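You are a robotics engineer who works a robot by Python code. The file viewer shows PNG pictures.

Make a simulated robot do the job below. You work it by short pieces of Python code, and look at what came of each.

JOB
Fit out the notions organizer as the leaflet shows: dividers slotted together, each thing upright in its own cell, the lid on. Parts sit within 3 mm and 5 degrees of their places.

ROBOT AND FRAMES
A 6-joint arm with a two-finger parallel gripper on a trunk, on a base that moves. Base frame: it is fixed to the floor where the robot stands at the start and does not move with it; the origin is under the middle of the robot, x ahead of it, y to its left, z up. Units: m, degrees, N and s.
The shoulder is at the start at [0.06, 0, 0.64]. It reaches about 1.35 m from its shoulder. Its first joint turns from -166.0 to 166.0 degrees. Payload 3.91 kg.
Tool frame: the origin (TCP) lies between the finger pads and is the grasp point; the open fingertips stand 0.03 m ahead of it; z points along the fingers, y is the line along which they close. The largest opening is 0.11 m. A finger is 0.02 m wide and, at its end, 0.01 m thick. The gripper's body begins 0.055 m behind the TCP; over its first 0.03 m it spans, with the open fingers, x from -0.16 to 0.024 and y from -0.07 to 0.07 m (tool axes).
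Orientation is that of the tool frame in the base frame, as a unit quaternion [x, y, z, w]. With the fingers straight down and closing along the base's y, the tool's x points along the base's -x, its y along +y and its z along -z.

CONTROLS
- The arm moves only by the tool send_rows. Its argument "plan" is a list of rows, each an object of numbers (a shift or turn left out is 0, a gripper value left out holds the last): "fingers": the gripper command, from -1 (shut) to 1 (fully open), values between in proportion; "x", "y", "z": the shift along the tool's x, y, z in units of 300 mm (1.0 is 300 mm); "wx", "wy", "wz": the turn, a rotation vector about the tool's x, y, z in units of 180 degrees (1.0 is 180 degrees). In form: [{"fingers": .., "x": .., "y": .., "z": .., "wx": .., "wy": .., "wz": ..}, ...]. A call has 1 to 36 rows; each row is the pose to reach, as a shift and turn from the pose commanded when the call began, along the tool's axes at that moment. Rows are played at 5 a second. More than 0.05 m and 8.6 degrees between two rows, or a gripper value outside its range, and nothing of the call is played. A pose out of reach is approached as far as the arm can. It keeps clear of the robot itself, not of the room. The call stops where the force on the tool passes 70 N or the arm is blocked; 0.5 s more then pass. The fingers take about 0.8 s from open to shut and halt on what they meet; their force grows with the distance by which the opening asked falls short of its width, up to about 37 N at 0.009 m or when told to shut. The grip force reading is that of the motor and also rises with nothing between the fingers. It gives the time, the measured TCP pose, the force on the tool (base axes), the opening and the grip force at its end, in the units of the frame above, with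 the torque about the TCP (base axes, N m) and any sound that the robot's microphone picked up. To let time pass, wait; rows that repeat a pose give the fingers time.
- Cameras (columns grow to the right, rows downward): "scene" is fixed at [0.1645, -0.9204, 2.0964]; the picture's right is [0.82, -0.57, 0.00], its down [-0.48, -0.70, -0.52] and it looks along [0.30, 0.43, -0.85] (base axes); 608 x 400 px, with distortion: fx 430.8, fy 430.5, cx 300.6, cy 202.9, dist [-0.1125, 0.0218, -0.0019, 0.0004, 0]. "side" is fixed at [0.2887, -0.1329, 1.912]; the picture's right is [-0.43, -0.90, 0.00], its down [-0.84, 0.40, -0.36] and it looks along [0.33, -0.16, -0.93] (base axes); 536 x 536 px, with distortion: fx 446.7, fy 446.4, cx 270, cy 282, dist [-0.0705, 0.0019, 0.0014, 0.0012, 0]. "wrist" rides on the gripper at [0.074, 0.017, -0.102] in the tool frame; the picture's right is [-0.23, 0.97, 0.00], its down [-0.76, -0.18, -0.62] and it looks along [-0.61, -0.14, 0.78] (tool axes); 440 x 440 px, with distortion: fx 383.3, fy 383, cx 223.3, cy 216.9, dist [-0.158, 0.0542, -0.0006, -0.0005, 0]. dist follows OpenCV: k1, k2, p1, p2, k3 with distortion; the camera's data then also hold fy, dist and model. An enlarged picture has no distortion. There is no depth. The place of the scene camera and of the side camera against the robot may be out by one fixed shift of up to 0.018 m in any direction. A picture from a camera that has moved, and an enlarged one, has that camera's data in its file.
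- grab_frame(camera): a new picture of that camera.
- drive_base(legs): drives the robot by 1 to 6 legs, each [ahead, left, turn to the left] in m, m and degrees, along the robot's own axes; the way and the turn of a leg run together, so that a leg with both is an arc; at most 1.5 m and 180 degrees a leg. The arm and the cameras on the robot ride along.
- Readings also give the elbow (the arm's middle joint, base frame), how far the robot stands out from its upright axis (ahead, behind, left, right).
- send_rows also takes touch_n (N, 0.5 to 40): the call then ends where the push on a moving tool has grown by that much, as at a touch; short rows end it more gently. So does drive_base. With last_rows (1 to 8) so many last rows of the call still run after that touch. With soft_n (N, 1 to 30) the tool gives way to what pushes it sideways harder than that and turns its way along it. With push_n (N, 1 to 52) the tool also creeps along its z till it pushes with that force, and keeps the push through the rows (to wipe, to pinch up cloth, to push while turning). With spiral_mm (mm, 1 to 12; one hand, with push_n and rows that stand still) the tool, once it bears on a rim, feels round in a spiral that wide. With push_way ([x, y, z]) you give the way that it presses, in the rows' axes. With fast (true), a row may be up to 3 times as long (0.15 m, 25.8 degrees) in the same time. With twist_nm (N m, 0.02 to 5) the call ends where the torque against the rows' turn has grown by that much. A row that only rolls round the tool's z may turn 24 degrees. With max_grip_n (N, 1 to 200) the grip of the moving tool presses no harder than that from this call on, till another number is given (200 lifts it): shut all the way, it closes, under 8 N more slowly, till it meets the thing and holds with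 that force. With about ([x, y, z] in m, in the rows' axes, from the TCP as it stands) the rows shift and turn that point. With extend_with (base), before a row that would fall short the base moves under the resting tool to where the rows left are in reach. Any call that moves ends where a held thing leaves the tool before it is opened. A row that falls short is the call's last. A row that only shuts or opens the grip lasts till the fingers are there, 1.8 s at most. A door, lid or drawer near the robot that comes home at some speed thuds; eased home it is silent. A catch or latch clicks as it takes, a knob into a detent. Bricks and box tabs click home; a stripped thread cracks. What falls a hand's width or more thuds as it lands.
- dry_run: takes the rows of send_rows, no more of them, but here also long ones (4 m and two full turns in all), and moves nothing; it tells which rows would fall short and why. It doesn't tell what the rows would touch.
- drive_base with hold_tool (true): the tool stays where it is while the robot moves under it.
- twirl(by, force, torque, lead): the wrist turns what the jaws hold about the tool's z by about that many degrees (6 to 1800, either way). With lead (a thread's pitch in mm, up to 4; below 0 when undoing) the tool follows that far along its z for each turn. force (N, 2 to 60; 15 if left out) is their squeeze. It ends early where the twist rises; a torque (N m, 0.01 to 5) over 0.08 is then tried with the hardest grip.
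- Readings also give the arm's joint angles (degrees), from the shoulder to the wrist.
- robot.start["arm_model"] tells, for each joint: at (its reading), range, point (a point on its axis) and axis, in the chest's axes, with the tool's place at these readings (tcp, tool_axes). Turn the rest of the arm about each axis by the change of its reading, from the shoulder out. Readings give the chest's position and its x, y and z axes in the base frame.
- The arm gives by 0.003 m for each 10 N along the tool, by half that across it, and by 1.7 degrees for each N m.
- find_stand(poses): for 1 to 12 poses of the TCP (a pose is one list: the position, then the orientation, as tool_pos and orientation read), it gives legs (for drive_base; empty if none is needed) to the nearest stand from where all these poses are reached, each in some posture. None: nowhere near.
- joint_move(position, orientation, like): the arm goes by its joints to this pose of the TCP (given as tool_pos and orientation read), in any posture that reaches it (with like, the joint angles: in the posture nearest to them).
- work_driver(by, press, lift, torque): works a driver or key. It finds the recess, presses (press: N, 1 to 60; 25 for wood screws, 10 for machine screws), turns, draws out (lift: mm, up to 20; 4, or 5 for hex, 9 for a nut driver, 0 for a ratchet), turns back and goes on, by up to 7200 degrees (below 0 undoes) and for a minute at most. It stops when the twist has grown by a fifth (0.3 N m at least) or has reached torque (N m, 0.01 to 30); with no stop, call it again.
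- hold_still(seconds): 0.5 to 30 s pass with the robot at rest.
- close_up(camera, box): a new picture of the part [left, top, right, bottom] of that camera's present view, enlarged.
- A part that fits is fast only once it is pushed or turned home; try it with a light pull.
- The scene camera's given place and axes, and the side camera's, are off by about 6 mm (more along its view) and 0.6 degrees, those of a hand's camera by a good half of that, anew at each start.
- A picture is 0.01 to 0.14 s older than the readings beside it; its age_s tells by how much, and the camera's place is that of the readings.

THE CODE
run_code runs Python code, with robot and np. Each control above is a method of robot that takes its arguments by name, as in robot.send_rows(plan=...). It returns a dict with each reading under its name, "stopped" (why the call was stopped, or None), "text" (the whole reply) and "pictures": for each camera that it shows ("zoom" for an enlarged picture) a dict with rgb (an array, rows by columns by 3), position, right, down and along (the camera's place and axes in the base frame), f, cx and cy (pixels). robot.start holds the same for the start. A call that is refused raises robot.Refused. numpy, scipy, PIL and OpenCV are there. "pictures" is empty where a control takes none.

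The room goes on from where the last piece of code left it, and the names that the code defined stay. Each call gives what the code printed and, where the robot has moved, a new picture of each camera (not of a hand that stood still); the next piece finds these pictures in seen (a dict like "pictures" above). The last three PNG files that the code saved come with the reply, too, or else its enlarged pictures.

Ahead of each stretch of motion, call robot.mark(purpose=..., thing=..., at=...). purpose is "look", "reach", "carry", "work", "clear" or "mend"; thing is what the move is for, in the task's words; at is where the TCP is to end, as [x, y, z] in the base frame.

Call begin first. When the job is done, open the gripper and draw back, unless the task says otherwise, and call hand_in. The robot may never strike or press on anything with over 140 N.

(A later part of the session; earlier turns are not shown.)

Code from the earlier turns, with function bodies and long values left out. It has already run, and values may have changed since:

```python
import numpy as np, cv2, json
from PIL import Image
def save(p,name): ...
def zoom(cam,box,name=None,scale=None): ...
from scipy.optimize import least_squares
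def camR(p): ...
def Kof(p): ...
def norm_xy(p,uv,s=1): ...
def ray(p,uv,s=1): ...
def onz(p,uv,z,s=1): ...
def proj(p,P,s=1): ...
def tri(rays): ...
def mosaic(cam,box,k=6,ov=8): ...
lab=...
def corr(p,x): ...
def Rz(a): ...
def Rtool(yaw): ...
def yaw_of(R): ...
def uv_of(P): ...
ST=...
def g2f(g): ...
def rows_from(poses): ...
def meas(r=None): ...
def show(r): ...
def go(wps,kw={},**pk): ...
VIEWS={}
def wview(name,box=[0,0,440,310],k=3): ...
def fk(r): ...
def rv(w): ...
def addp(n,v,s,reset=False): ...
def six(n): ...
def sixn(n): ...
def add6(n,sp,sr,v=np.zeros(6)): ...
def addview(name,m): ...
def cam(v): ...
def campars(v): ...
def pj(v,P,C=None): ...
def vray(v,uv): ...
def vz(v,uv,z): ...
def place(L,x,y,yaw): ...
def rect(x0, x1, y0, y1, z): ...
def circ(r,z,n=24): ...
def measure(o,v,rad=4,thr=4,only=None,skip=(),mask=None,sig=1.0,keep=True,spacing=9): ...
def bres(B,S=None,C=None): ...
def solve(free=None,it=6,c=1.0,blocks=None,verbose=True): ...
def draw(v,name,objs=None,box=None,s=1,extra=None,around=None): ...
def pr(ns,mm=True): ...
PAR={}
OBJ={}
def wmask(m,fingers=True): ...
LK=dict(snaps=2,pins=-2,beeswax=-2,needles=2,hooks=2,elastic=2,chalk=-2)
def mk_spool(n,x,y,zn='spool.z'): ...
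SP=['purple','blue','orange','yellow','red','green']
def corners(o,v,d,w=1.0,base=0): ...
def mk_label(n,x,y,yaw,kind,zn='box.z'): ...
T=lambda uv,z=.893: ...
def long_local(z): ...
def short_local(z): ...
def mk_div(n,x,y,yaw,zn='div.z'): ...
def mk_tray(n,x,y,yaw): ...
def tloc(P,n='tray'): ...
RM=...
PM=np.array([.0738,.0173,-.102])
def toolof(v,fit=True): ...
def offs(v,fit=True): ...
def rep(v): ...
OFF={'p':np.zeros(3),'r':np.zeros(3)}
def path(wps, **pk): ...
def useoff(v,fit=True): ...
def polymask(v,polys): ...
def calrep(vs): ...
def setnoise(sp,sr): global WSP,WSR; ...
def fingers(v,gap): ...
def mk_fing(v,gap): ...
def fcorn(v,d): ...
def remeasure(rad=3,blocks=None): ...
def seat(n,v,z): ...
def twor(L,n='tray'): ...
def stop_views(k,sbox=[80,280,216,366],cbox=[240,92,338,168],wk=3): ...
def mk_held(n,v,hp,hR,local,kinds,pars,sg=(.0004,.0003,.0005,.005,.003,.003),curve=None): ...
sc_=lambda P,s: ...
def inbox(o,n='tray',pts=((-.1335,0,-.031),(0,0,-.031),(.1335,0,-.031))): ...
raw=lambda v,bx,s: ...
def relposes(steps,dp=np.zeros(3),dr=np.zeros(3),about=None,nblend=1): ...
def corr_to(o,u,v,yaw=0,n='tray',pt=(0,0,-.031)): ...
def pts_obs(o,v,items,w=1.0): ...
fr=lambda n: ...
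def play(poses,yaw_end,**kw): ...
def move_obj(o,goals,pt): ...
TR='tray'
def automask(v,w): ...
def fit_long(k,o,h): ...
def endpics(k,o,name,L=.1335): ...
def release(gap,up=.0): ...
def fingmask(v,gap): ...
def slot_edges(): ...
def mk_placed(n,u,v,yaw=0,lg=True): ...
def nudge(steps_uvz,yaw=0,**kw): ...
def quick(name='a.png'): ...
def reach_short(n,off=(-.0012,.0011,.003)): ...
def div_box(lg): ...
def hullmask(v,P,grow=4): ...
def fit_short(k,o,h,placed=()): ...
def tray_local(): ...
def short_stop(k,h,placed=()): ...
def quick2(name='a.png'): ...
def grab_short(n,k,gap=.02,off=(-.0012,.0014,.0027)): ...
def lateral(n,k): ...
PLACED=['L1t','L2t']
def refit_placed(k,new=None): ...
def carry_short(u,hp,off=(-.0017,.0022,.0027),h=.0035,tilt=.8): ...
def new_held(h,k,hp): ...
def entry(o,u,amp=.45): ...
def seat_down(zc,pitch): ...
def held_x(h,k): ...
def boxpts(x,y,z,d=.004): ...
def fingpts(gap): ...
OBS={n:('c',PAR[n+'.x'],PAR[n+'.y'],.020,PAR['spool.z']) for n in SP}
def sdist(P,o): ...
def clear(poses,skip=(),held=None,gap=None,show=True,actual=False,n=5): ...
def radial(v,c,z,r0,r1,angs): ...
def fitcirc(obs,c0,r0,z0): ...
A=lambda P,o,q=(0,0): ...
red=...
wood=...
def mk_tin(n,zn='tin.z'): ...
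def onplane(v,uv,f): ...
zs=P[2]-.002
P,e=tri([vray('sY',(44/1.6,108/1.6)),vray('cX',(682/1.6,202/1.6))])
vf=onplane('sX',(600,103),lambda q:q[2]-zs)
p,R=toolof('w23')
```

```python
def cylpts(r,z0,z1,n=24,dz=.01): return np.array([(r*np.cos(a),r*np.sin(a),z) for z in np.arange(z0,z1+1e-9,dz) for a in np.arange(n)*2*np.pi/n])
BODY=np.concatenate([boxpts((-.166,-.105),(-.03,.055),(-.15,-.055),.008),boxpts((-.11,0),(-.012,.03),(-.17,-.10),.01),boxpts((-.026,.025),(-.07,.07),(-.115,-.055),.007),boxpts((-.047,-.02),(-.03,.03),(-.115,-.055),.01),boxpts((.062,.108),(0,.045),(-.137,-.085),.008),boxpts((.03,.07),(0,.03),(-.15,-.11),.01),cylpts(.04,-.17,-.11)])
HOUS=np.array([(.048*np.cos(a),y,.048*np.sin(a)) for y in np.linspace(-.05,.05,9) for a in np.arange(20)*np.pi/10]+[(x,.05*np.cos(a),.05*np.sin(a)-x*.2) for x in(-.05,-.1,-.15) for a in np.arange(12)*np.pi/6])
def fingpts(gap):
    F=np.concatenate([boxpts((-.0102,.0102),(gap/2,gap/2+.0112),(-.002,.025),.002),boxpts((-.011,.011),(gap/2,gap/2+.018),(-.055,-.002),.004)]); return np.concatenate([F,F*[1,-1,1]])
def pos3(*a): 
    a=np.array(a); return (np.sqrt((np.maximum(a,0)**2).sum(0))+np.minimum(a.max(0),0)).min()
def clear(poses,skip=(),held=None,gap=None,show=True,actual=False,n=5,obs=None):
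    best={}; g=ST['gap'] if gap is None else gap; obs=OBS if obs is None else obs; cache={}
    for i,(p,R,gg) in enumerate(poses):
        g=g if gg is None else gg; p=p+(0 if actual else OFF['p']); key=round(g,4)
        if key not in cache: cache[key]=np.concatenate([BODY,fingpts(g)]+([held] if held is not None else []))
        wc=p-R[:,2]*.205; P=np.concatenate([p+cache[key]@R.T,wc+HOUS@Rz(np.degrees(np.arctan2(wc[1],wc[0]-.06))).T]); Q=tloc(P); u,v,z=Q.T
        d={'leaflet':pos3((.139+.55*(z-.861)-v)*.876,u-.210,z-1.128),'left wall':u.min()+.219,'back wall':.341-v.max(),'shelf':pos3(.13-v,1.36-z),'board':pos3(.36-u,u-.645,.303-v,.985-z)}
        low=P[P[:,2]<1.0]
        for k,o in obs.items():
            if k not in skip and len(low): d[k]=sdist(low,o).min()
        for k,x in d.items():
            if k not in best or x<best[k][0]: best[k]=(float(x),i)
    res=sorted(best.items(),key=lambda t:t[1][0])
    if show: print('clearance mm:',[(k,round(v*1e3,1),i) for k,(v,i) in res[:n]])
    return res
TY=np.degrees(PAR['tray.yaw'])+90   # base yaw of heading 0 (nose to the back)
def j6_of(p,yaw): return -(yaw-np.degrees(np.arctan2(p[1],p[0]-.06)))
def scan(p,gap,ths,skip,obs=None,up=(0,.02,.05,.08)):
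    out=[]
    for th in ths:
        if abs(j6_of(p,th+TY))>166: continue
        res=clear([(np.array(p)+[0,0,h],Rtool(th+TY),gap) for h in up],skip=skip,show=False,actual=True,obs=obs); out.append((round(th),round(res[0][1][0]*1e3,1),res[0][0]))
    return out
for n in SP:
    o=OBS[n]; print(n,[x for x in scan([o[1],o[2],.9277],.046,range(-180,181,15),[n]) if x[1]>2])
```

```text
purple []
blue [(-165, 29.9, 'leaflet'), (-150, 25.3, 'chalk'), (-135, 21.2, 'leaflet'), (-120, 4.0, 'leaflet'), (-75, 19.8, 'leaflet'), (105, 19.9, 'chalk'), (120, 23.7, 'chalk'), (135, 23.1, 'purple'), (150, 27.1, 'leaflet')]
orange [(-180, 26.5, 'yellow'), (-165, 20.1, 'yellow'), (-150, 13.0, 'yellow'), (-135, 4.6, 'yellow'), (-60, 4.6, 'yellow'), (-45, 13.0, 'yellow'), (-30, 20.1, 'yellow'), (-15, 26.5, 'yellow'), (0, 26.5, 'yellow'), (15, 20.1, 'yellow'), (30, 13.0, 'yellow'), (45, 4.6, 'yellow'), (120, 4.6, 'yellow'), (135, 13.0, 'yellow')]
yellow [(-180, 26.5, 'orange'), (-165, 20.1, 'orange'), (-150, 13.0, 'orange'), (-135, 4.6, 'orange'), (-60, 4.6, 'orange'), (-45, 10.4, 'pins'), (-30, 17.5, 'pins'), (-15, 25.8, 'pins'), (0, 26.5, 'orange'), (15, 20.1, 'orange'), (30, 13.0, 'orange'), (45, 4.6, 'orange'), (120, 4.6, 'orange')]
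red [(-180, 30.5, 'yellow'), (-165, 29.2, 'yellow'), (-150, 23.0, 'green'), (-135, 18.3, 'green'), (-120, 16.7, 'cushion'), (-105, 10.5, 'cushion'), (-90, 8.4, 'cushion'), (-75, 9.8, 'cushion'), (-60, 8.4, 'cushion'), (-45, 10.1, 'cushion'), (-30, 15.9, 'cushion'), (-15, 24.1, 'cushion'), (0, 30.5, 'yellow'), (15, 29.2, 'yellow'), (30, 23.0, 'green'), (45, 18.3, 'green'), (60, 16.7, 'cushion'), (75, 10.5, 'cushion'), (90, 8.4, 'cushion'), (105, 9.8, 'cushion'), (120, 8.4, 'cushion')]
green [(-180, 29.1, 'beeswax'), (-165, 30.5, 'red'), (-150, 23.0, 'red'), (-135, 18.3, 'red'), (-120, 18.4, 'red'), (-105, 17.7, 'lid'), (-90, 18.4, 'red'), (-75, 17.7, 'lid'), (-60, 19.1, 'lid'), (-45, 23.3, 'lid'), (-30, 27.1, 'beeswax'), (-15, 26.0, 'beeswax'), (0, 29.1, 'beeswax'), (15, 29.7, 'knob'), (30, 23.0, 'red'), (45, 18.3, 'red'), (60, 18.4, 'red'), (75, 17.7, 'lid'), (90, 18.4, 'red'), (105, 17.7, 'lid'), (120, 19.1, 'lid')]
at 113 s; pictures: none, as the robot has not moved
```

```python
m=VIEWS['s0']; print(m['rgb'].shape); m2=VIEWS['c0']; print(m2['rgb'].shape)
im=Image.fromarray(m['rgb']); im.resize((im.width//2,im.height//2),Image.LANCZOS).save('a.png')
im=Image.fromarray(m2['rgb']); im.resize((im.width*2//3,im.height*2//3),Image.LANCZOS).save('b.png')
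save(robot.grab_frame(camera='scene')['pictures']['scene'],'c.png')
print(BODY.min(0),BODY.max(0))
for z0 in np.arange(-.2,-.05,.015):
    s=BODY[(BODY[:,2]>=z0)&(BODY[:,2]<z0+.015)]
    if len(s): print(round(z0,3),s.min(0),s.max(0))
print(HOUS.min(0),HOUS.max(0))
print(list(VIEWS.keys()))
print({k:round(float(v),4) for k,v in PAR.items() if k.startswith(('spool','lab','tin','box','T.','mat','div'))}, LK)
```

```text
(1238, 2636, 3)
(1727, 1374, 3)
[-0.166 -0.07  -0.17 ] [ 0.108  0.07  -0.055]
-0.185 [-0.11 -0.04 -0.17] [ 0.04  0.04 -0.17]
-0.17 [-0.11   -0.04   -0.1613] [ 0.04  0.04 -0.16]
-0.155 [-0.166  -0.04   -0.1525] [ 0.07   0.055 -0.14 ]
-0.14 [-0.166 -0.04  -0.137] [ 0.108   0.055  -0.1263]
-0.125 [-0.166  -0.07   -0.1221] [ 0.108  0.07  -0.11 ]
-0.11 [-0.166  -0.07   -0.1088] [ 0.108  0.07  -0.095]
-0.095 [-0.166  -0.07   -0.0946] [ 0.108   0.07   -0.0817]
-0.08 [-0.166  -0.07   -0.0787] [ 0.025  0.07  -0.065]
-0.065 [-0.166  -0.07   -0.0629] [ 0.025  0.07  -0.055]
[-0.15  -0.05  -0.048] [0.048 0.05  0.08 ]
['w0', 'w1', 's0', 'c0', 'w2', 'w3', 'w4', 's4', 'c4', 'w5', 's5', 'c5', 'w6', 's6', 'c6', 'w7', 's7', 'c7', 'w8', 's8', 'c8', 'w9', 'w10', 's10', 'c10', 'w11', 's11', 'c11', 'w12', 's12', 'c12', 'w13', 's13', 'c13', 'w14', 's14', 'c14', 'w15', 'w16', 's16', 'c16', 'w17', 's17', 'c17', 'w18', 's18', 'c18', 'w19', 's19', 'c19', 'w20', 's20', 'c20', 'w21', 's21', 'c21', 'w22', 'w23', 's23', 'c23', 'w24', 's24', 'c24', 'w25', 'w26', 's26', 'c26', 'sX', 'sY', 'cX']
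{'spool.z': 0.917, 'spool.r': 0.0158, 'spool.rh': 0.0028, 'mat.x': 0.4998, 'mat.y': -0.1888, 'mat.yaw': -1.9433, 'mat.z': 0.8629, 'mat.w': 0.5539, 'mat.h': 0.4039, 'box.z': 0.9127, 'lab.w': 0.0456, 'lab.h': 0.0332, 'div.z': 0.8941, 'div.t': 0.0039, 'div.sw': 0.0046, 'div.LL': 0.267, 'div.LS': 0.159, 'div.H': 0.0318, 'div.s0': -0.072, 'div.s1': -0.012, 'div.s2': 0.036, 'div.s3': 0.084, 'T.z': 0.8985, 'T.A': 0.1379, 'T.B': 0.0839, 'T.a': 0.13, 'T.b': 0.076, 'T.gd': 0.0041, 'T.gw': 0.005, 'T.zf': 0.8628, 'T.v0': -0.03, 'T.v1': 0.018, 'T.u0': -0.072, 'T.u1': -0.012, 'T.u2': 0.036, 'T.u3': 0.084, 'div.sw2': 0.0046, 'div.ss': 0.0045, 'T.seam': 0.0, 'tin.x': 0.6865, 'tin.y': -0.5269, 'tin.yaw': -1.9427, 'tin.z': 0.9149, 'tin.w': 0.0361, 'tin.h': 0.0141} {'snaps': 2, 'pins': -2, 'beeswax': -2, 'needles': 2, 'hooks': 2, 'elastic': 2, 'chalk': -2}
at 113 s; pictures: a.png, b.png, c.png
```

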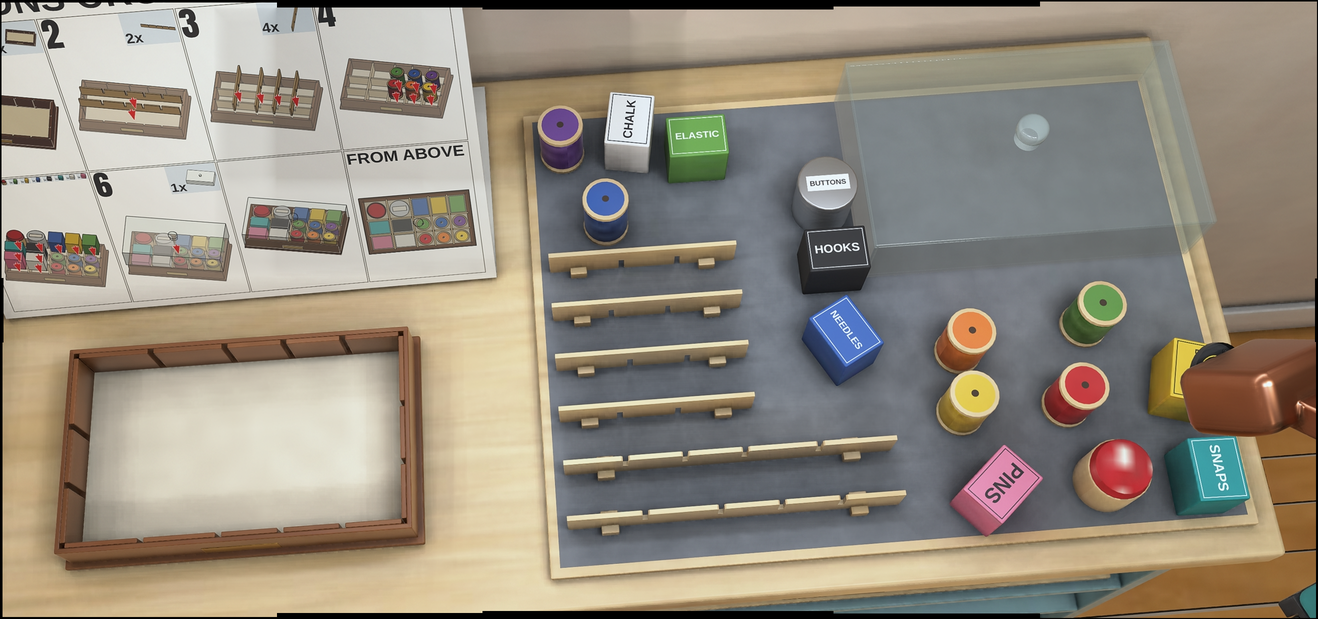

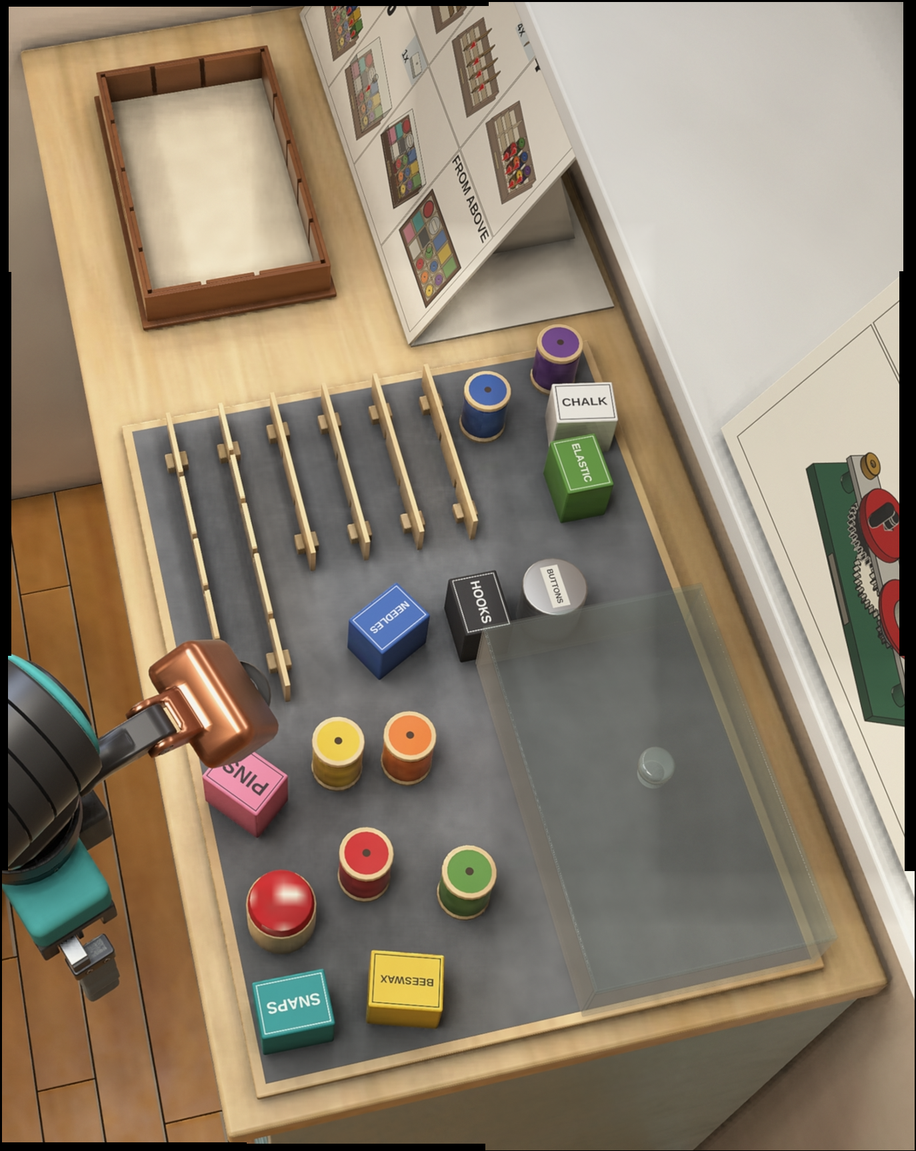

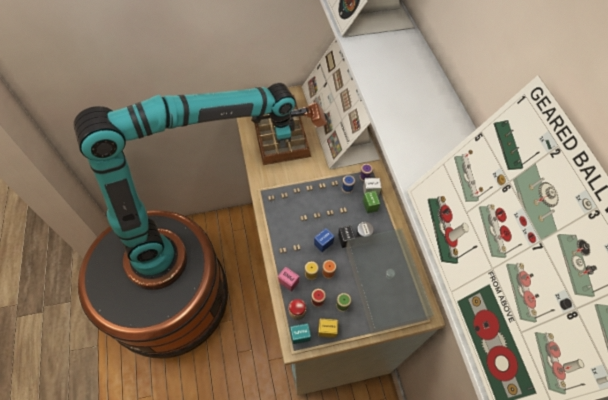

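```python
def Rpitch(yaw,pit):
    # pit>0: nose goes down (hand leans toward the nose)
    R=Rtool(yaw); return R@rv(np.radians([0,pit,0]))
R=Rpitch(0,10); print((R@np.array([-.166,0,-.055])), Rtool(0)@np.array([-.166,0,-.055]))
OBS['matt']=('b',*twor([.52,.08,0],TR)[:2],PAR[TR+'.yaw'],.8,.3,.874)
pp=np.array([OBS['purple'][1],OBS['purple'][2],.9277])
res=[]
for th in range(-180,180,10):
    for pit in range(-45,26,5):
        for sg in(1,):
            R=Rpitch(th+TY,pit)
            r=clear([(pp+[0,0,h],R,.046) for h in(0,.03,.06)],skip=('purple','blue'),show=False,actual=True)
            r=[x for x in r]
            res.append((round(r[0][1][0]*1e3,1),th,pit,r[0][0],r[1][0],round(r[1][1][0]*1e3,1),round(j6_of(pp,th+TY))))
res.sort(reverse=True)
for x in res[:30]: print(x)
```

```text
[0.173  0.     0.0253] [0.166 0.    0.055]
(14.6, -130, 25, 'back wall', 'chalk', 15.4, 127)
(10.8, -140, 25, 'leaflet', 'back wall', 12.5, 137)
(9.2, -120, 25, 'elastic', 'leaflet', 10.2, 117)
(7.9, -130, 20, 'back wall', 'leaflet', 8.4, 127)
(5.6, -110, 25, 'leaflet', 'board', 7.3, 107)
(4.5, -140, 20, 'back wall', 'leaflet', 7.2, 137)
(3.5, -150, 25, 'leaflet', 'chalk', 10.0, 147)
(2.8, -100, 25, 'leaflet', 'board', 2.9, 97)
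(1.1, -120, 20, 'leaflet', 'back wall', 13.7, 117)
(0.9, -150, 20, 'leaflet', 'back wall', 3.7, 147)
(0.8, -130, 15, 'leaflet', 'back wall', 1.5, 127)
(-1.7, -160, 25, 'leaflet', 'chalk', 7.4, 157)
(-3.1, -140, 15, 'back wall', 'leaflet', 3.9, 137)
(-3.5, -160, 20, 'leaflet', 'back wall', 5.5, 157)
(-3.9, 10, -45, 'leaflet', 'back wall', 6.4, -13)
(-4.1, -90, 25, 'board', 'leaflet', 1.9, 87)
(-4.2, -110, 20, 'leaflet', 'board', 7.3, 107)
(-4.9, -150, 15, 'back wall', 'leaflet', -1.7, 147)
(-5.0, -170, 25, 'leaflet', 'chalk', 5.7, 167)
(-5.3, -160, 15, 'leaflet', 'back wall', -3.8, 157)
(-5.9, -170, 20, 'leaflet', 'chalk', 5.3, 167)
(-6.1, 0, -40, 'leaflet', 'back wall', -2.9, -3)
(-6.1, 0, -45, 'leaflet', 'chalk', 5.6, -3)
(-6.1, -180, 25, 'leaflet', 'chalk', 4.8, 177)
(-6.1, -180, 20, 'leaflet', 'chalk', 4.7, 177)
(-6.1, -180, 15, 'leaflet', 'chalk', 4.5, 177)
(-6.1, -180, 10, 'leaflet', 'back wall', -2.7, 177)
(-6.2, 130, 0, 'board', 'leaflet', -1.4, -133)
(-6.3, -130, 10, 'leaflet', 'back wall', -4.4, 127)
(-6.7, 10, -40, 'back wall', 'leaflet', -6.3, -13)
at 113 s; pictures: none, as the robot has not moved
```

```python
a=mosaic('side',[40,230,220,400],4); b=mosaic('scene',[250,70,350,160],6)
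addview('sY',a); addview('cX',b)
p=ST['p']+OFF['p']; R=ST['R']
def wire(v,im,x,y,z,col):
    C=np.array([(i,j,k) for i in x for j in y for k in z]); U=pj(v,p+C@R.T)
    for i in range(8):
        for j in range(i):
            if bin(i^j).count('1')==1: cv2.line(im,tuple(U[i].astype(int)),tuple(U[j].astype(int)),col,1)
outs=[]
for v in('sY','cX'):
    im=VIEWS[v]['rgb'].copy()
    wire(v,im,(.025,.108),(-.04,.055),(-.14,-.082),(255,255,0))
    wire(v,im,(-.025,.025),(-.07,.07),(-.125,-.055),(255,0,255))
    wire(v,im,(-.166,-.025),(-.04,.04),(-.14,-.055),(0,255,0))
    outs.append(im)
Image.fromarray(outs[0]).resize((outs[0].shape[1]*3//2,outs[0].shape[0]*3//2),Image.LANCZOS).save('a.png'); Image.fromarray(outs[1]).resize((outs[1].shape[1]*3//2,outs[1].shape[0]*3//2),Image.LANCZOS).save('b.png')
m=VIEWS['c0']; Image.fromarray(m['rgb'][950:1550,0:450]).resize((900,1200),Image.LANCZOS).save('c.png')
```

```text
at 113 s; pictures: a.png, b.png, c.png
```

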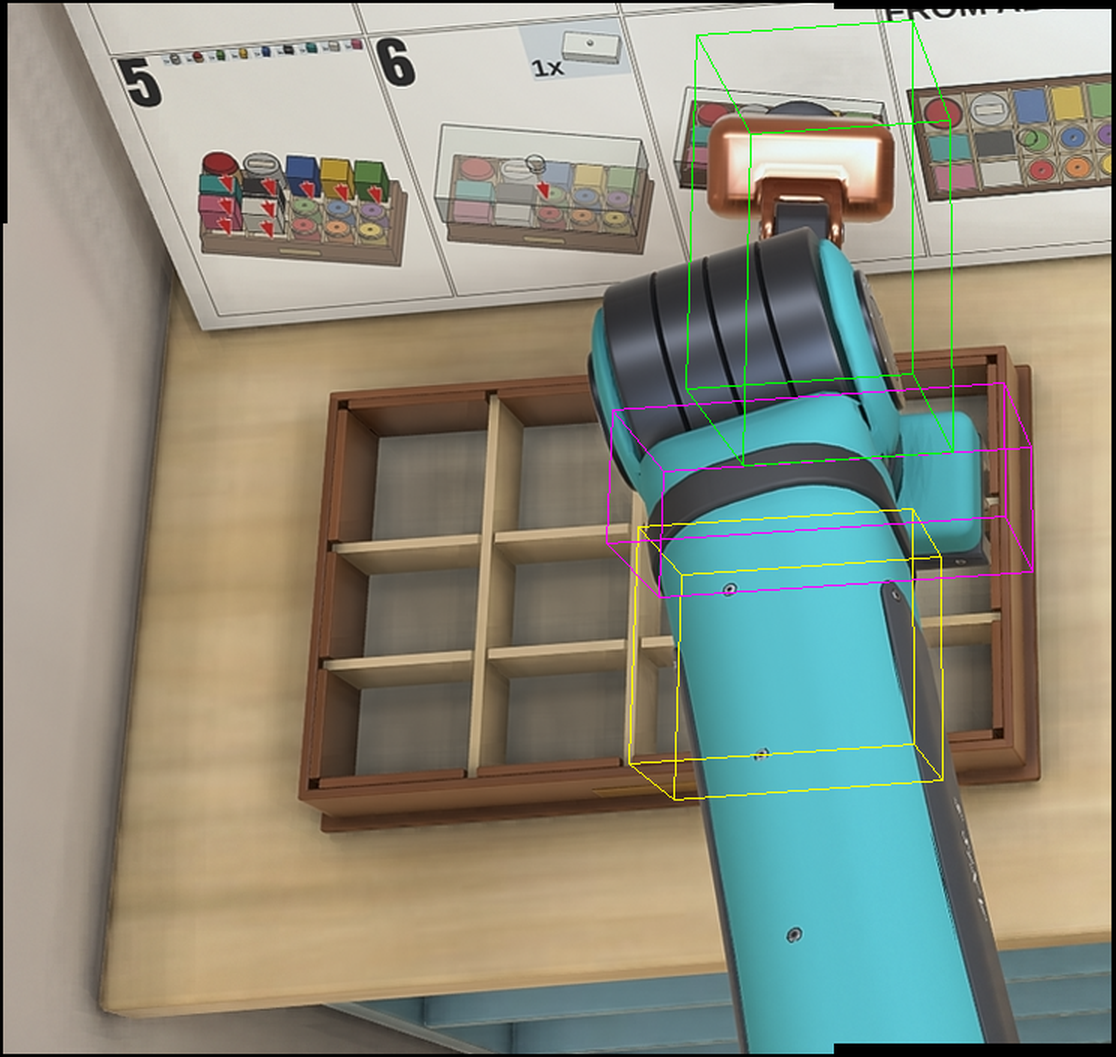

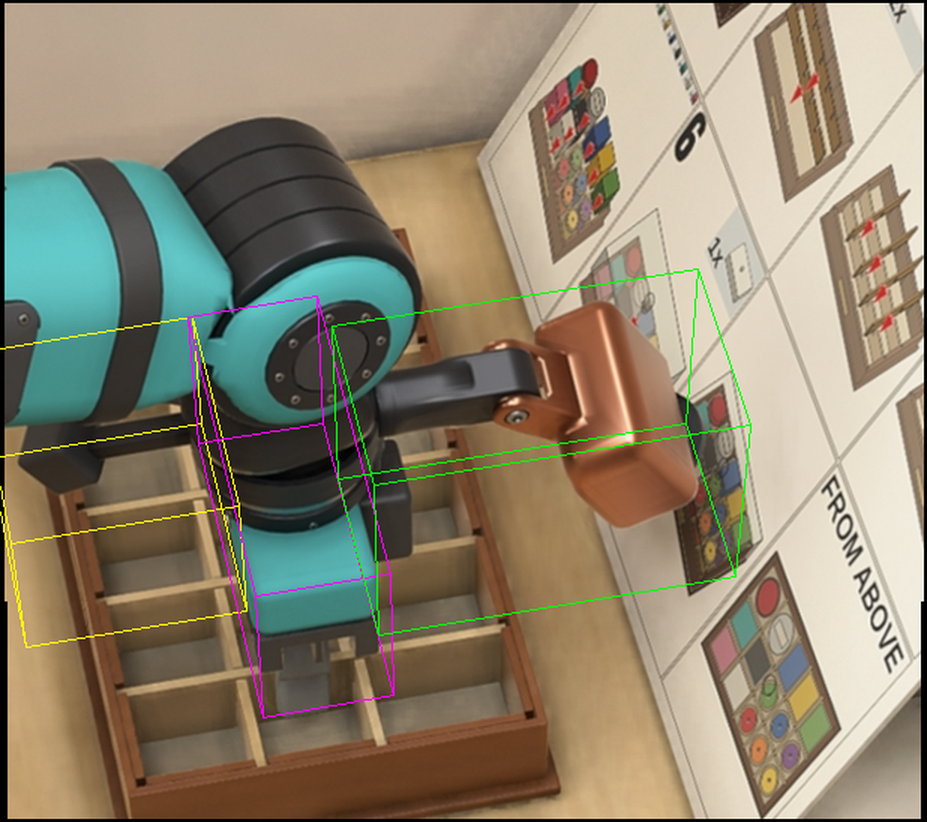

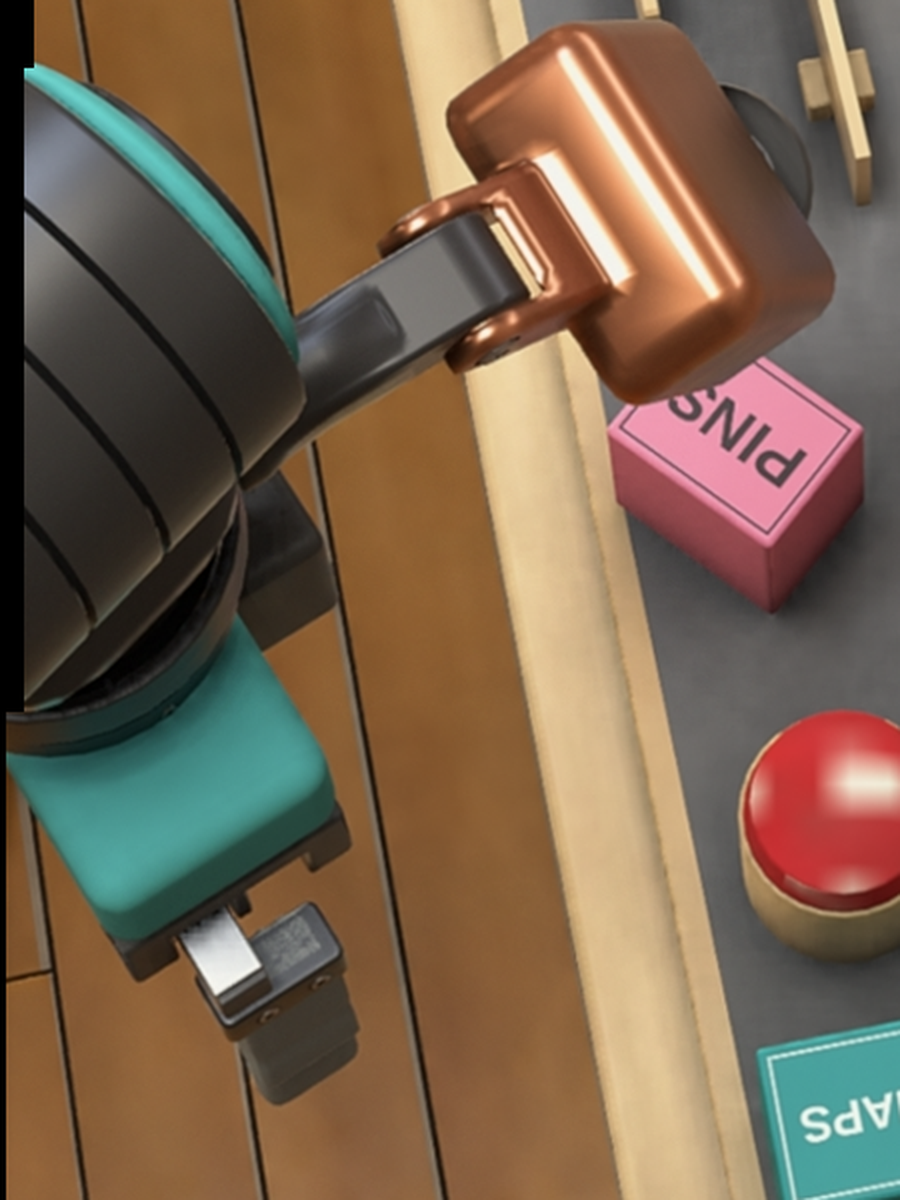

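```python
OBS.pop('matt')
def P3(n,z): return np.array([OBS[n][1],OBS[n][2],z])
ZS=.9277
robot.mark(purpose='clear',thing='short divider',at=[float(x) for x in ST['p']+OFF['p']+[0,0,.05]])
play(release(.018,.0015),ST['yaw'])
p0=ST['p']+OFF['p']
OFF['p']=np.array([-.0012,.0016,.0034])
wps=[(np.r_[p0[:2]+[.0002,-.0006],.965],ST['yaw']+np.degrees(OFF['r'][2]),.018),(P3('blue',.975),TY-75,.052),(P3('blue',.955),TY-75,.052)]
P=path(wps,rad=.03); print(len(P)); res=clear(P,skip=('tray',))
assert res[0][1][0]>.008
robot.mark(purpose='reach',thing='blue spool',at=[float(x) for x in P3('blue',ZS)])
r=play(P,TY-75)
```

```text
t 113.4 pos [ 0.6637 -0.0758  0.8991] yaw -21.43 tilt [-0.11  0.02] cmd-meas mm [ 1.9 -2.2 -2.2] F [0.4, -0.4, 0.6] T [-0.03, -0.01, -0.03] gap 0.0183 0.1 stop None
    joint angles: [7.1, 2.3, 0.0, 105.5, 0.0, 72.1, 14.4] | joints allow a turn about the tool's z of: [150.0, -180.0]
13
clearance mm: [('leaflet', -4.1, 5), ('blue', 14.6, 12), ('chalk', 24.3, 12), ('purple', 26.6, 12), ('board', 28.0, 10)]
Traceback (most recent call last):
  File "code81", line 10, in <module>
    assert res[0][1][0]>.008
           ^^^^^^^^^^^^^^^^^
AssertionError
at 113 s; pictures: scene, wrist, side
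```

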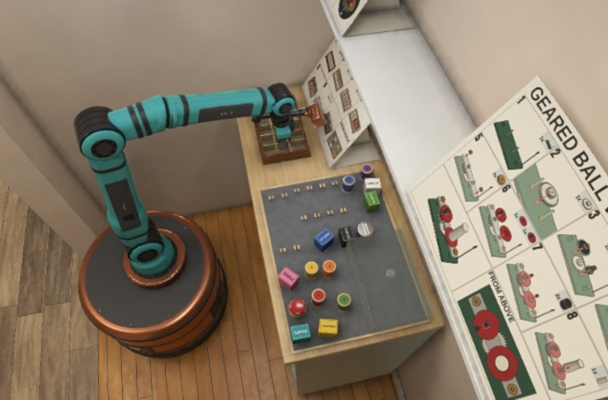

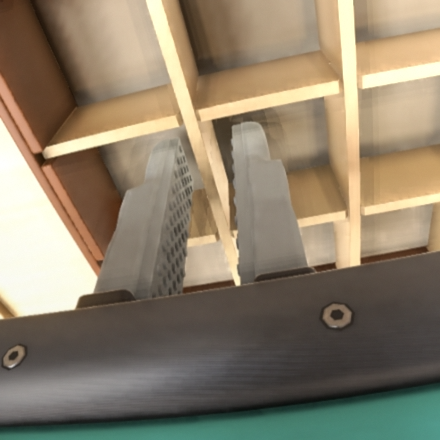

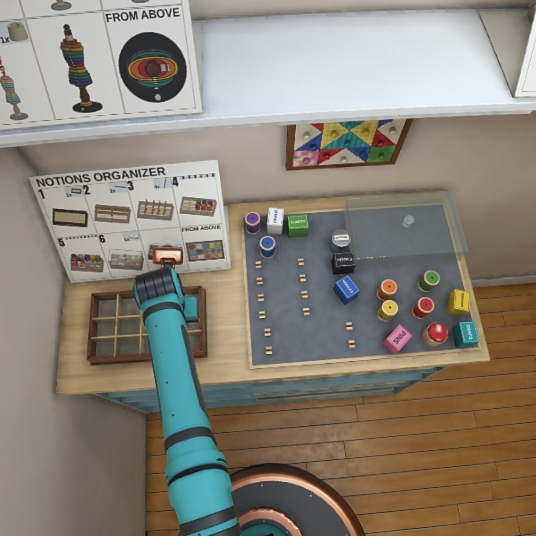

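```python
def U3(u,v,z): return twor([u*1e-3,v*1e-3,z],TR)
print(U3(0,0,.9))
wps=[(np.r_[p0[:2]+[.0002,-.0006],.965],ST['yaw']+np.degrees(OFF['r'][2]),.018),(U3(255,45,.975),TY-55,.045),(P3('blue',.975),TY-75,.052),(P3('blue',.955),TY-75,.052)]
P=path(wps,rad=.04); print(len(P)); res=clear(P,skip=('tray',))
assert res[0][1][0]>.008
robot.mark(purpose='reach',thing='blue spool',at=[float(x) for x in P3('blue',ZS)])
r=play(P,TY-75)
m=wview('w27'); addview('w27',m); fingmask('w27',.052)
for rad in(16,6,3):
    for n in('blue','purple','chalk','elastic'): measure(n,'w27',rad=rad,thr=3)
    solve(free=sixn('w27_'),verbose=False)
rep('w27'); draw('w27','a.png',objs=['blue','purple','chalk','elastic'])
p,R=toolof('w27'); print('blue in tool',R.T@(P3('blue',.917)-p))
```

```text
[0.7003 0.0007 0.9   ]
14
clearance mm: [('blue', 14.6, 13), ('chalk', 24.3, 13), ('purple', 26.6, 13), ('board', 28.1, 13), ('leaflet', 31.2, 5)]
t 117.0 pos [ 0.7528 -0.3524  0.9557] yaw -96.49 tilt [0.09 0.08] cmd-meas mm [ 2.1 -0.3 -4.1] F [-0.2, 0.7, -0.3] T [0.0, 0.01, 0.0] gap 0.0525 0.0 stop None
    joint angles: [27.0, 17.6, 0.0, 79.9, 0.1, 82.2, 69.6] | joints allow a turn about the tool's z of: [100.0, -240.0]
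w27 cam in tool [ 0.0751  0.019  -0.1023] [-27.3537 -34.6543  98.9559]
w27 tool [ 0.7538 -0.3511  0.9558] yaw -96.51 tilt [0.06 0.14] | act-cmd [-1.16  1.54  4.24] [ 0.06 -0.21  0.22] | read-act [-1.  -1.3 -0.1] [-0.06 -0.02  0.02] | fit [-0.8   0.09 -0.06  1.49 -0.16  2.52]
blue in tool [-0.     -0.0001  0.0388]
at 117 s; pictures: scene, wrist, side, a.png
```

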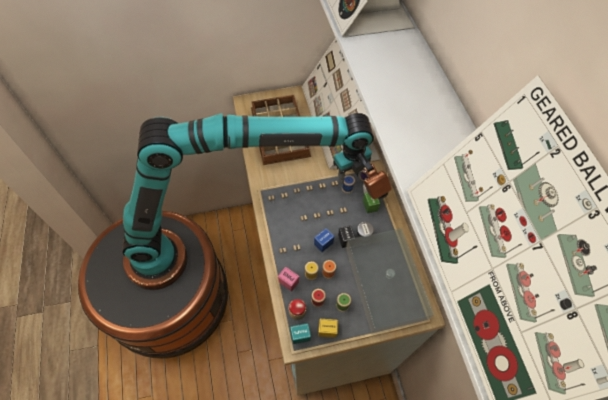

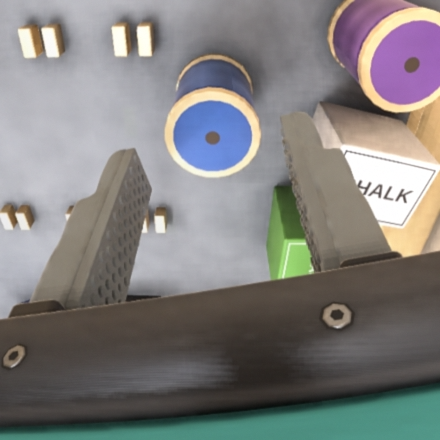

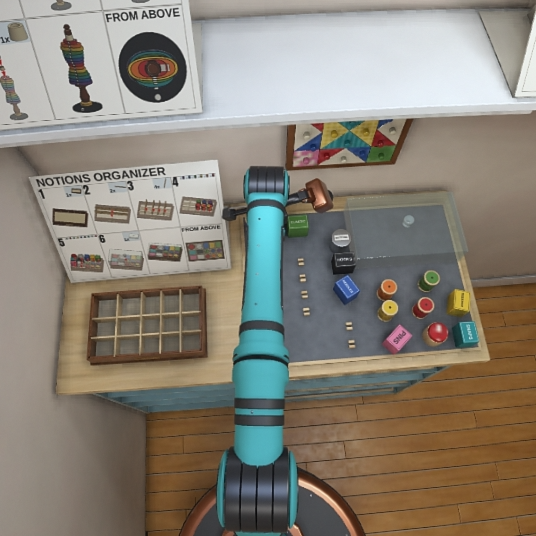

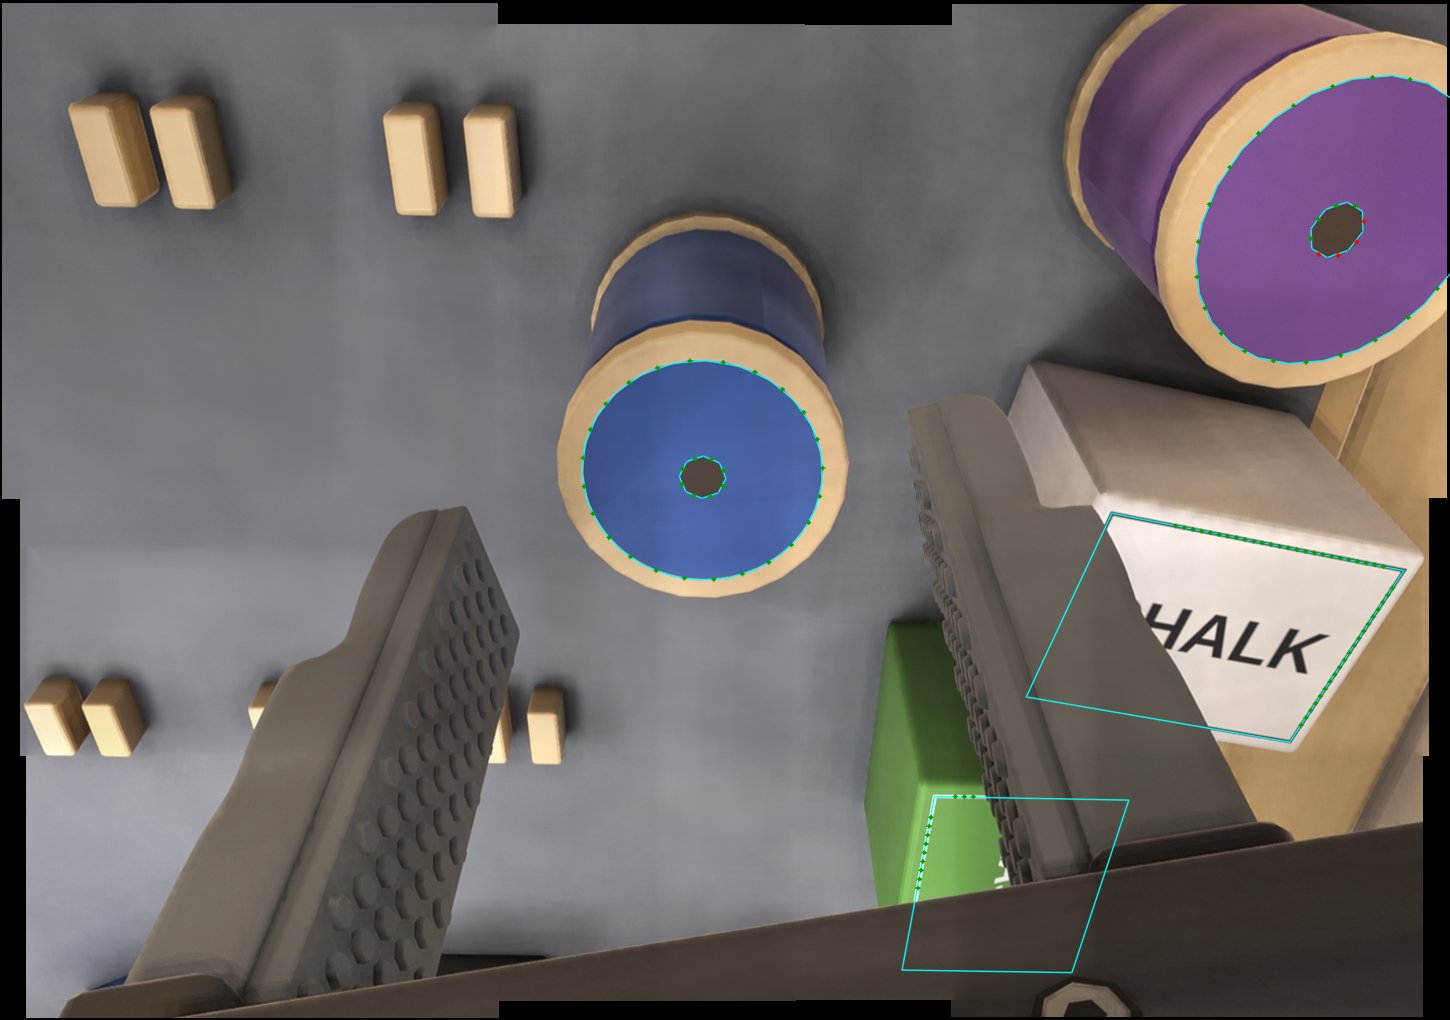

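```python
useoff('w27')
addview('s27',mosaic('side',[80,280,216,366],6)); addview('c27',mosaic('scene',[240,92,338,168],6))
mk_placed('S4t',.084,0,-90,False); refit_placed(27,'S4t')
save(VIEWS['s27'],'b.png')
addview('sY',mosaic('side',[210,160,340,240],6)); addview('cX',mosaic('scene',[315,110,405,205],6))
p,R=toolof('w27')
outs=[]
Rc=RM
def wirec(v,im,x,y,z,col):
    C=np.array([(i,j,k) for i in x for j in y for k in z])@RM.T+PM; U=pj(v,p+C@R.T)
    for i in range(8):
        for j in range(i):
            if bin(i^j).count('1')==1: cv2.line(im,tuple(U[i].astype(int)),tuple(U[j].astype(int)),col,1)
for v in('sY','cX'):
    im=VIEWS[v]['rgb'].copy()
    wirec(v,im,(-.016,.016),(-.016,.016),(-.028,0),(255,255,0))
    wire(v,im,(-.025,.025),(-.056,.056),(-.10,-.055),(255,0,255))
    wire(v,im,(-.166,-.10),(-.04,.04),(-.14,-.055),(0,255,0))
    outs.append(im)
Image.fromarray(outs[0]).resize((outs[0].shape[1]*3//2,outs[0].shape[0]*3//2),Image.LANCZOS).save('a.png'); Image.fromarray(outs[1]).resize((outs[1].shape[1]*3//2,outs[1].shape[0]*3//2),Image.LANCZOS).save('c.png')
print(RM,PM)
```

```text
L1t in tray (mm): [[-133.59, -29.96, -4.13], [133.41, -30.09, -4.11]] rot [-0.1  -0.   -0.03]
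L2t in tray (mm): [[-133.6, 18.04, -4.18], [133.4, 17.94, -4.22]] rot [-0.06  0.01 -0.02]
S1t in tray (mm): [[-71.7, 79.15, -3.65], [-72.11, -79.85, -3.65]] rot [ -0.05   0.05 -90.14]
S2t in tray (mm): [[-12.03, 79.3, -3.99], [-12.09, -79.7, -3.99]] rot [  0.03  -0.04 -90.02]
S3t in tray (mm): [[36.07, 79.25, -4.12], [35.89, -79.75, -4.1]] rot [  0.06  -0.06 -90.06]
S4t in tray (mm): [[83.65, 78.97, -3.84], [83.61, -80.03, -3.84]] rot [  0.04  -0.04 -90.01]
[[-0.2284 -0.7614 -0.6067]
 [ 0.9736 -0.1786 -0.1423]
 [ 0.     -0.6232  0.7821]] [ 0.0738  0.0173 -0.102 ]
at 117 s; pictures: b.png, a.png, c.png
```

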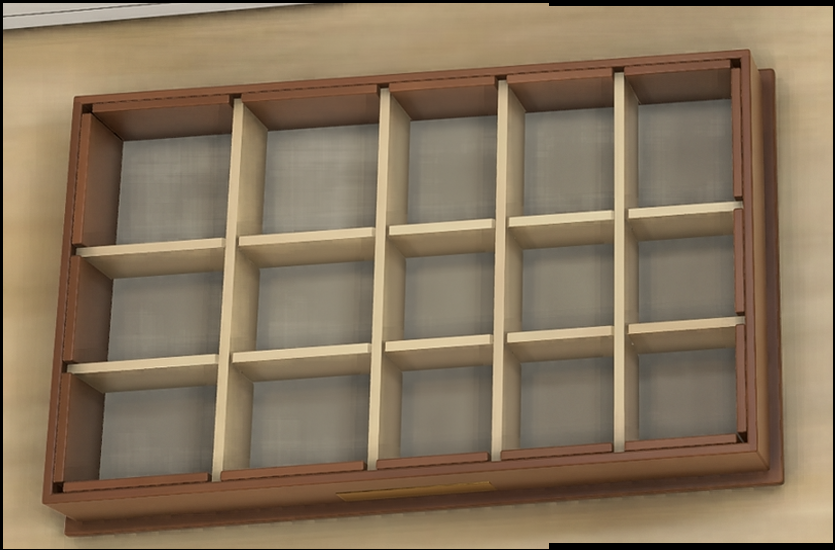

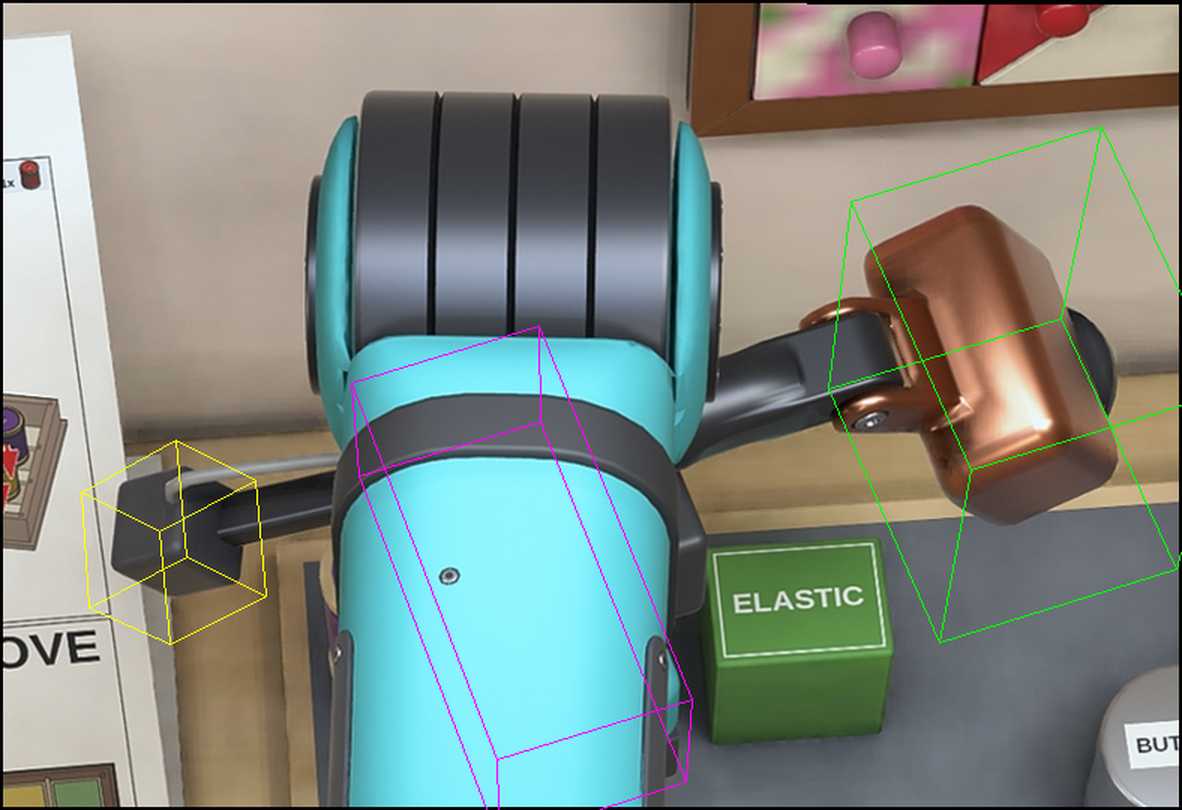

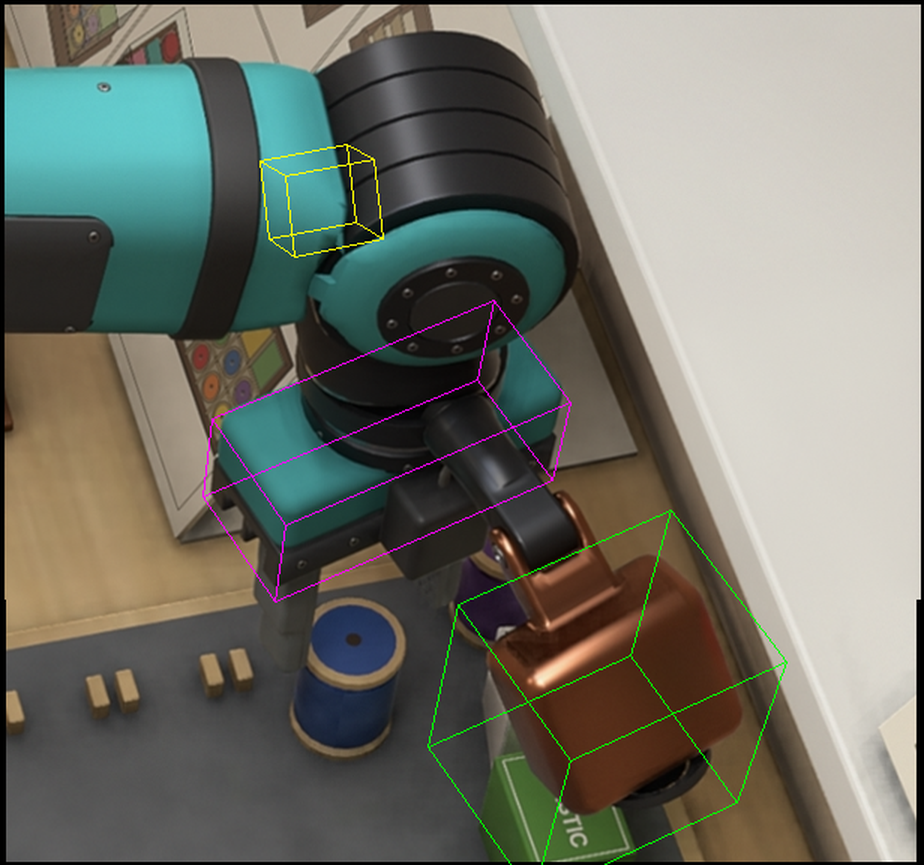

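```python
BODY0=BODY.copy()
BODY=np.concatenate([boxpts((-.025,.025),(-.058,.058),(-.10,-.055),.008),cylpts(.036,-.17,-.10),boxpts((-.052,-.025),(-.022,.022),(-.11,-.065),.008),boxpts((-.11,-.03),(-.02,.02),(-.165,-.10),.01),
  boxpts((-.166,-.10),(-.04,.04),(-.14,-.055),.008),boxpts((-.016,.016),(-.016,.016),(-.03,0),.005)@RM.T+PM,boxpts((.03,.09),(0,.03),(-.135,-.105),.008)])
def divtop(n):
    p,R=OBJ[n]['pose'](); lg=n[0]=='L'
    cuts=[-.130,-.072,-.012,.036,.084,.130] if lg else None
    segs=[]
    q=tloc(p[None])[0]; Rr=Rz(-np.degrees(PAR[TR+'.yaw']))@R
    cuts=np.array([-.130,-.072,-.012,.036,.084,.130])-q[0] if lg else -(np.array([-.076,-.030,.018,.076])-q[1])
    cuts=np.sort(cuts)
    for a,b in zip(cuts[:-1],cuts[1:]):
        for s in(-1,1): segs.append([p+R@np.array([a+.005,s*PAR['div.t']/2,0]),p+R@np.array([b-.005,s*PAR['div.t']/2,0])])
    return segs
GRID=np.array(sum([divtop(n) for n in PLACED],[])); print(GRID.shape)
OBJ['grid']=dict(fn=lambda:GRID,kinds=[0]*len(GRID),pars=[])
CELL=dict(cushion=(-102,48),tin=(-42,48),needles=(12,48),beeswax=(60,48),elastic=(108,48),snaps=(-102,-6),hooks=(-42,-6),green=(12,-6),blue=(60,-6),purple=(108,-6),pins=(-102,-54),chalk=(-42,-54),red=(12,-54),orange=(60,-54),yellow=(108,-54))
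def C3(n,z): return U3(*CELL[n],z)
def opts(o,z0=.863,grow=0):
    if o[0]=='c': return np.array([(o[1]+(o[3]+grow)*np.cos(a),o[2]+(o[3]+grow)*np.sin(a),z) for a in np.arange(24)*np.pi/12 for z in(z0,o[4])])
    return np.array([np.r_[o[1],o[2],0]+Rz(np.degrees(o[3]))@np.array([i*(o[4]+grow),j*(o[5]+grow),z]) for i in(-1,1) for j in(-1,1) for z in(z0,o[6])])
def heldpts(n,p,R):
    """surface points of thing n (standing at OBS[n]) in the tool frame at grip pose p,R"""
    o=OBS[n]
    if o[0]=='c': Q=cylpts(o[3],0,o[4]-.863,24,(o[4]-.863)/6)+[o[1],o[2],.863]
    else: Q=boxpts((-o[4],o[4]),(-o[5],o[5]),(.863,o[6]),.006)@Rz(np.degrees(o[3])).T+[o[1],o[2],0]
    return (Q-p)@R
OFFT=dict(p=np.array([-.0015,.0023,.003]),r=np.radians([-.1,-.1,.2]))
n='blue'
P=path([(P3(n,ZS),TY-75,None)],acc=.01); print(len(P)); clear(P,skip=(n,))
play(P,TY-75); r=play(release(.033),ST['yaw'])
GR=dict(p=ST['p']+OFF['p'],R=rv(OFF['r'])@ST['R']); HP=heldpts(n,GR['p'],GR['R'])
assert .034<r['finger_gap']<.040
OFFM={n:dict(OFF)}; OFF['p'],OFF['r']=OFFT['p'].copy(),OFFT['r'].copy()
wps=[(P3(n,.985),TY-75,None),(U3(235,60,.99),TY-88,None),(C3(n,.99),TY-135,None),(C3(n,.970),TY-135,None)]
P=path(wps,rad=.03); print(len(P)); res=clear(P,skip=(n,),held=HP)
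assert res[0][1][0]>.004
robot.mark(purpose='carry',thing='blue spool',at=[float(x) for x in C3(n,ZS)])
r=play(P,TY-135)
```

```text
(44, 2, 3)
3
clearance mm: [('chalk', 17.2, 2), ('purple', 20.6, 2), ('leaflet', 30.6, 2), ('board', 42.6, 0), ('elastic', 55.5, 2)]
t 118.1 pos [ 0.7545 -0.3513  0.9269] yaw -96.49 tilt [0.09 0.08] cmd-meas mm [ 0.4 -1.3 -3.4] F [-0.3, -0.4, -0.1] T [-0.02, 0.03, -0.02] gap 0.0525 0.0 stop None
    joint angles: [26.9, 17.9, 0.0, 82.5, 0.1, 79.3, 69.6] | joints allow a turn about the tool's z of: [100.0, -240.0]
t 119.1 pos [ 0.7542 -0.3511  0.9272] yaw -96.65 tilt [-0.49 -0.13] cmd-meas mm [ 0.7 -1.5 -3.7] F [0.1, -0.7, -0.2] T [-0.01, 0.02, 0.0] gap 0.0376 18.6 stop None
    mean force: [0.04, 0.16, -0.26] | joint angles: [26.8, 17.9, 0.0, 82.5, -0.3, 79.5, 69.8] | joints allow a turn about the tool's z of: [100.0, -240.0]
13
clearance mm: [('tray', 6.7, 12), ('chalk', 26.4, 0), ('purple', 33.0, 0), ('leaflet', 36.5, 0), ('board', 43.1, 0)]
t 122.6 pos [ 0.6722 -0.0537  0.9697] yaw -156.82 tilt [-0.11 -0.02] cmd-meas mm [ 2.  -1.5 -2.7] F [-0.4, -0.3, -1.0] T [-0.01, 0.01, 0.0] gap 0.0376 17.9 stop None
    joint angles: [4.9, 1.8, 0.0, 98.6, -0.1, 79.5, 151.9] | joints allow a turn about the tool's z of: [20.0, -320.0]
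at 123 s; pictures: scene, wrist, side
```

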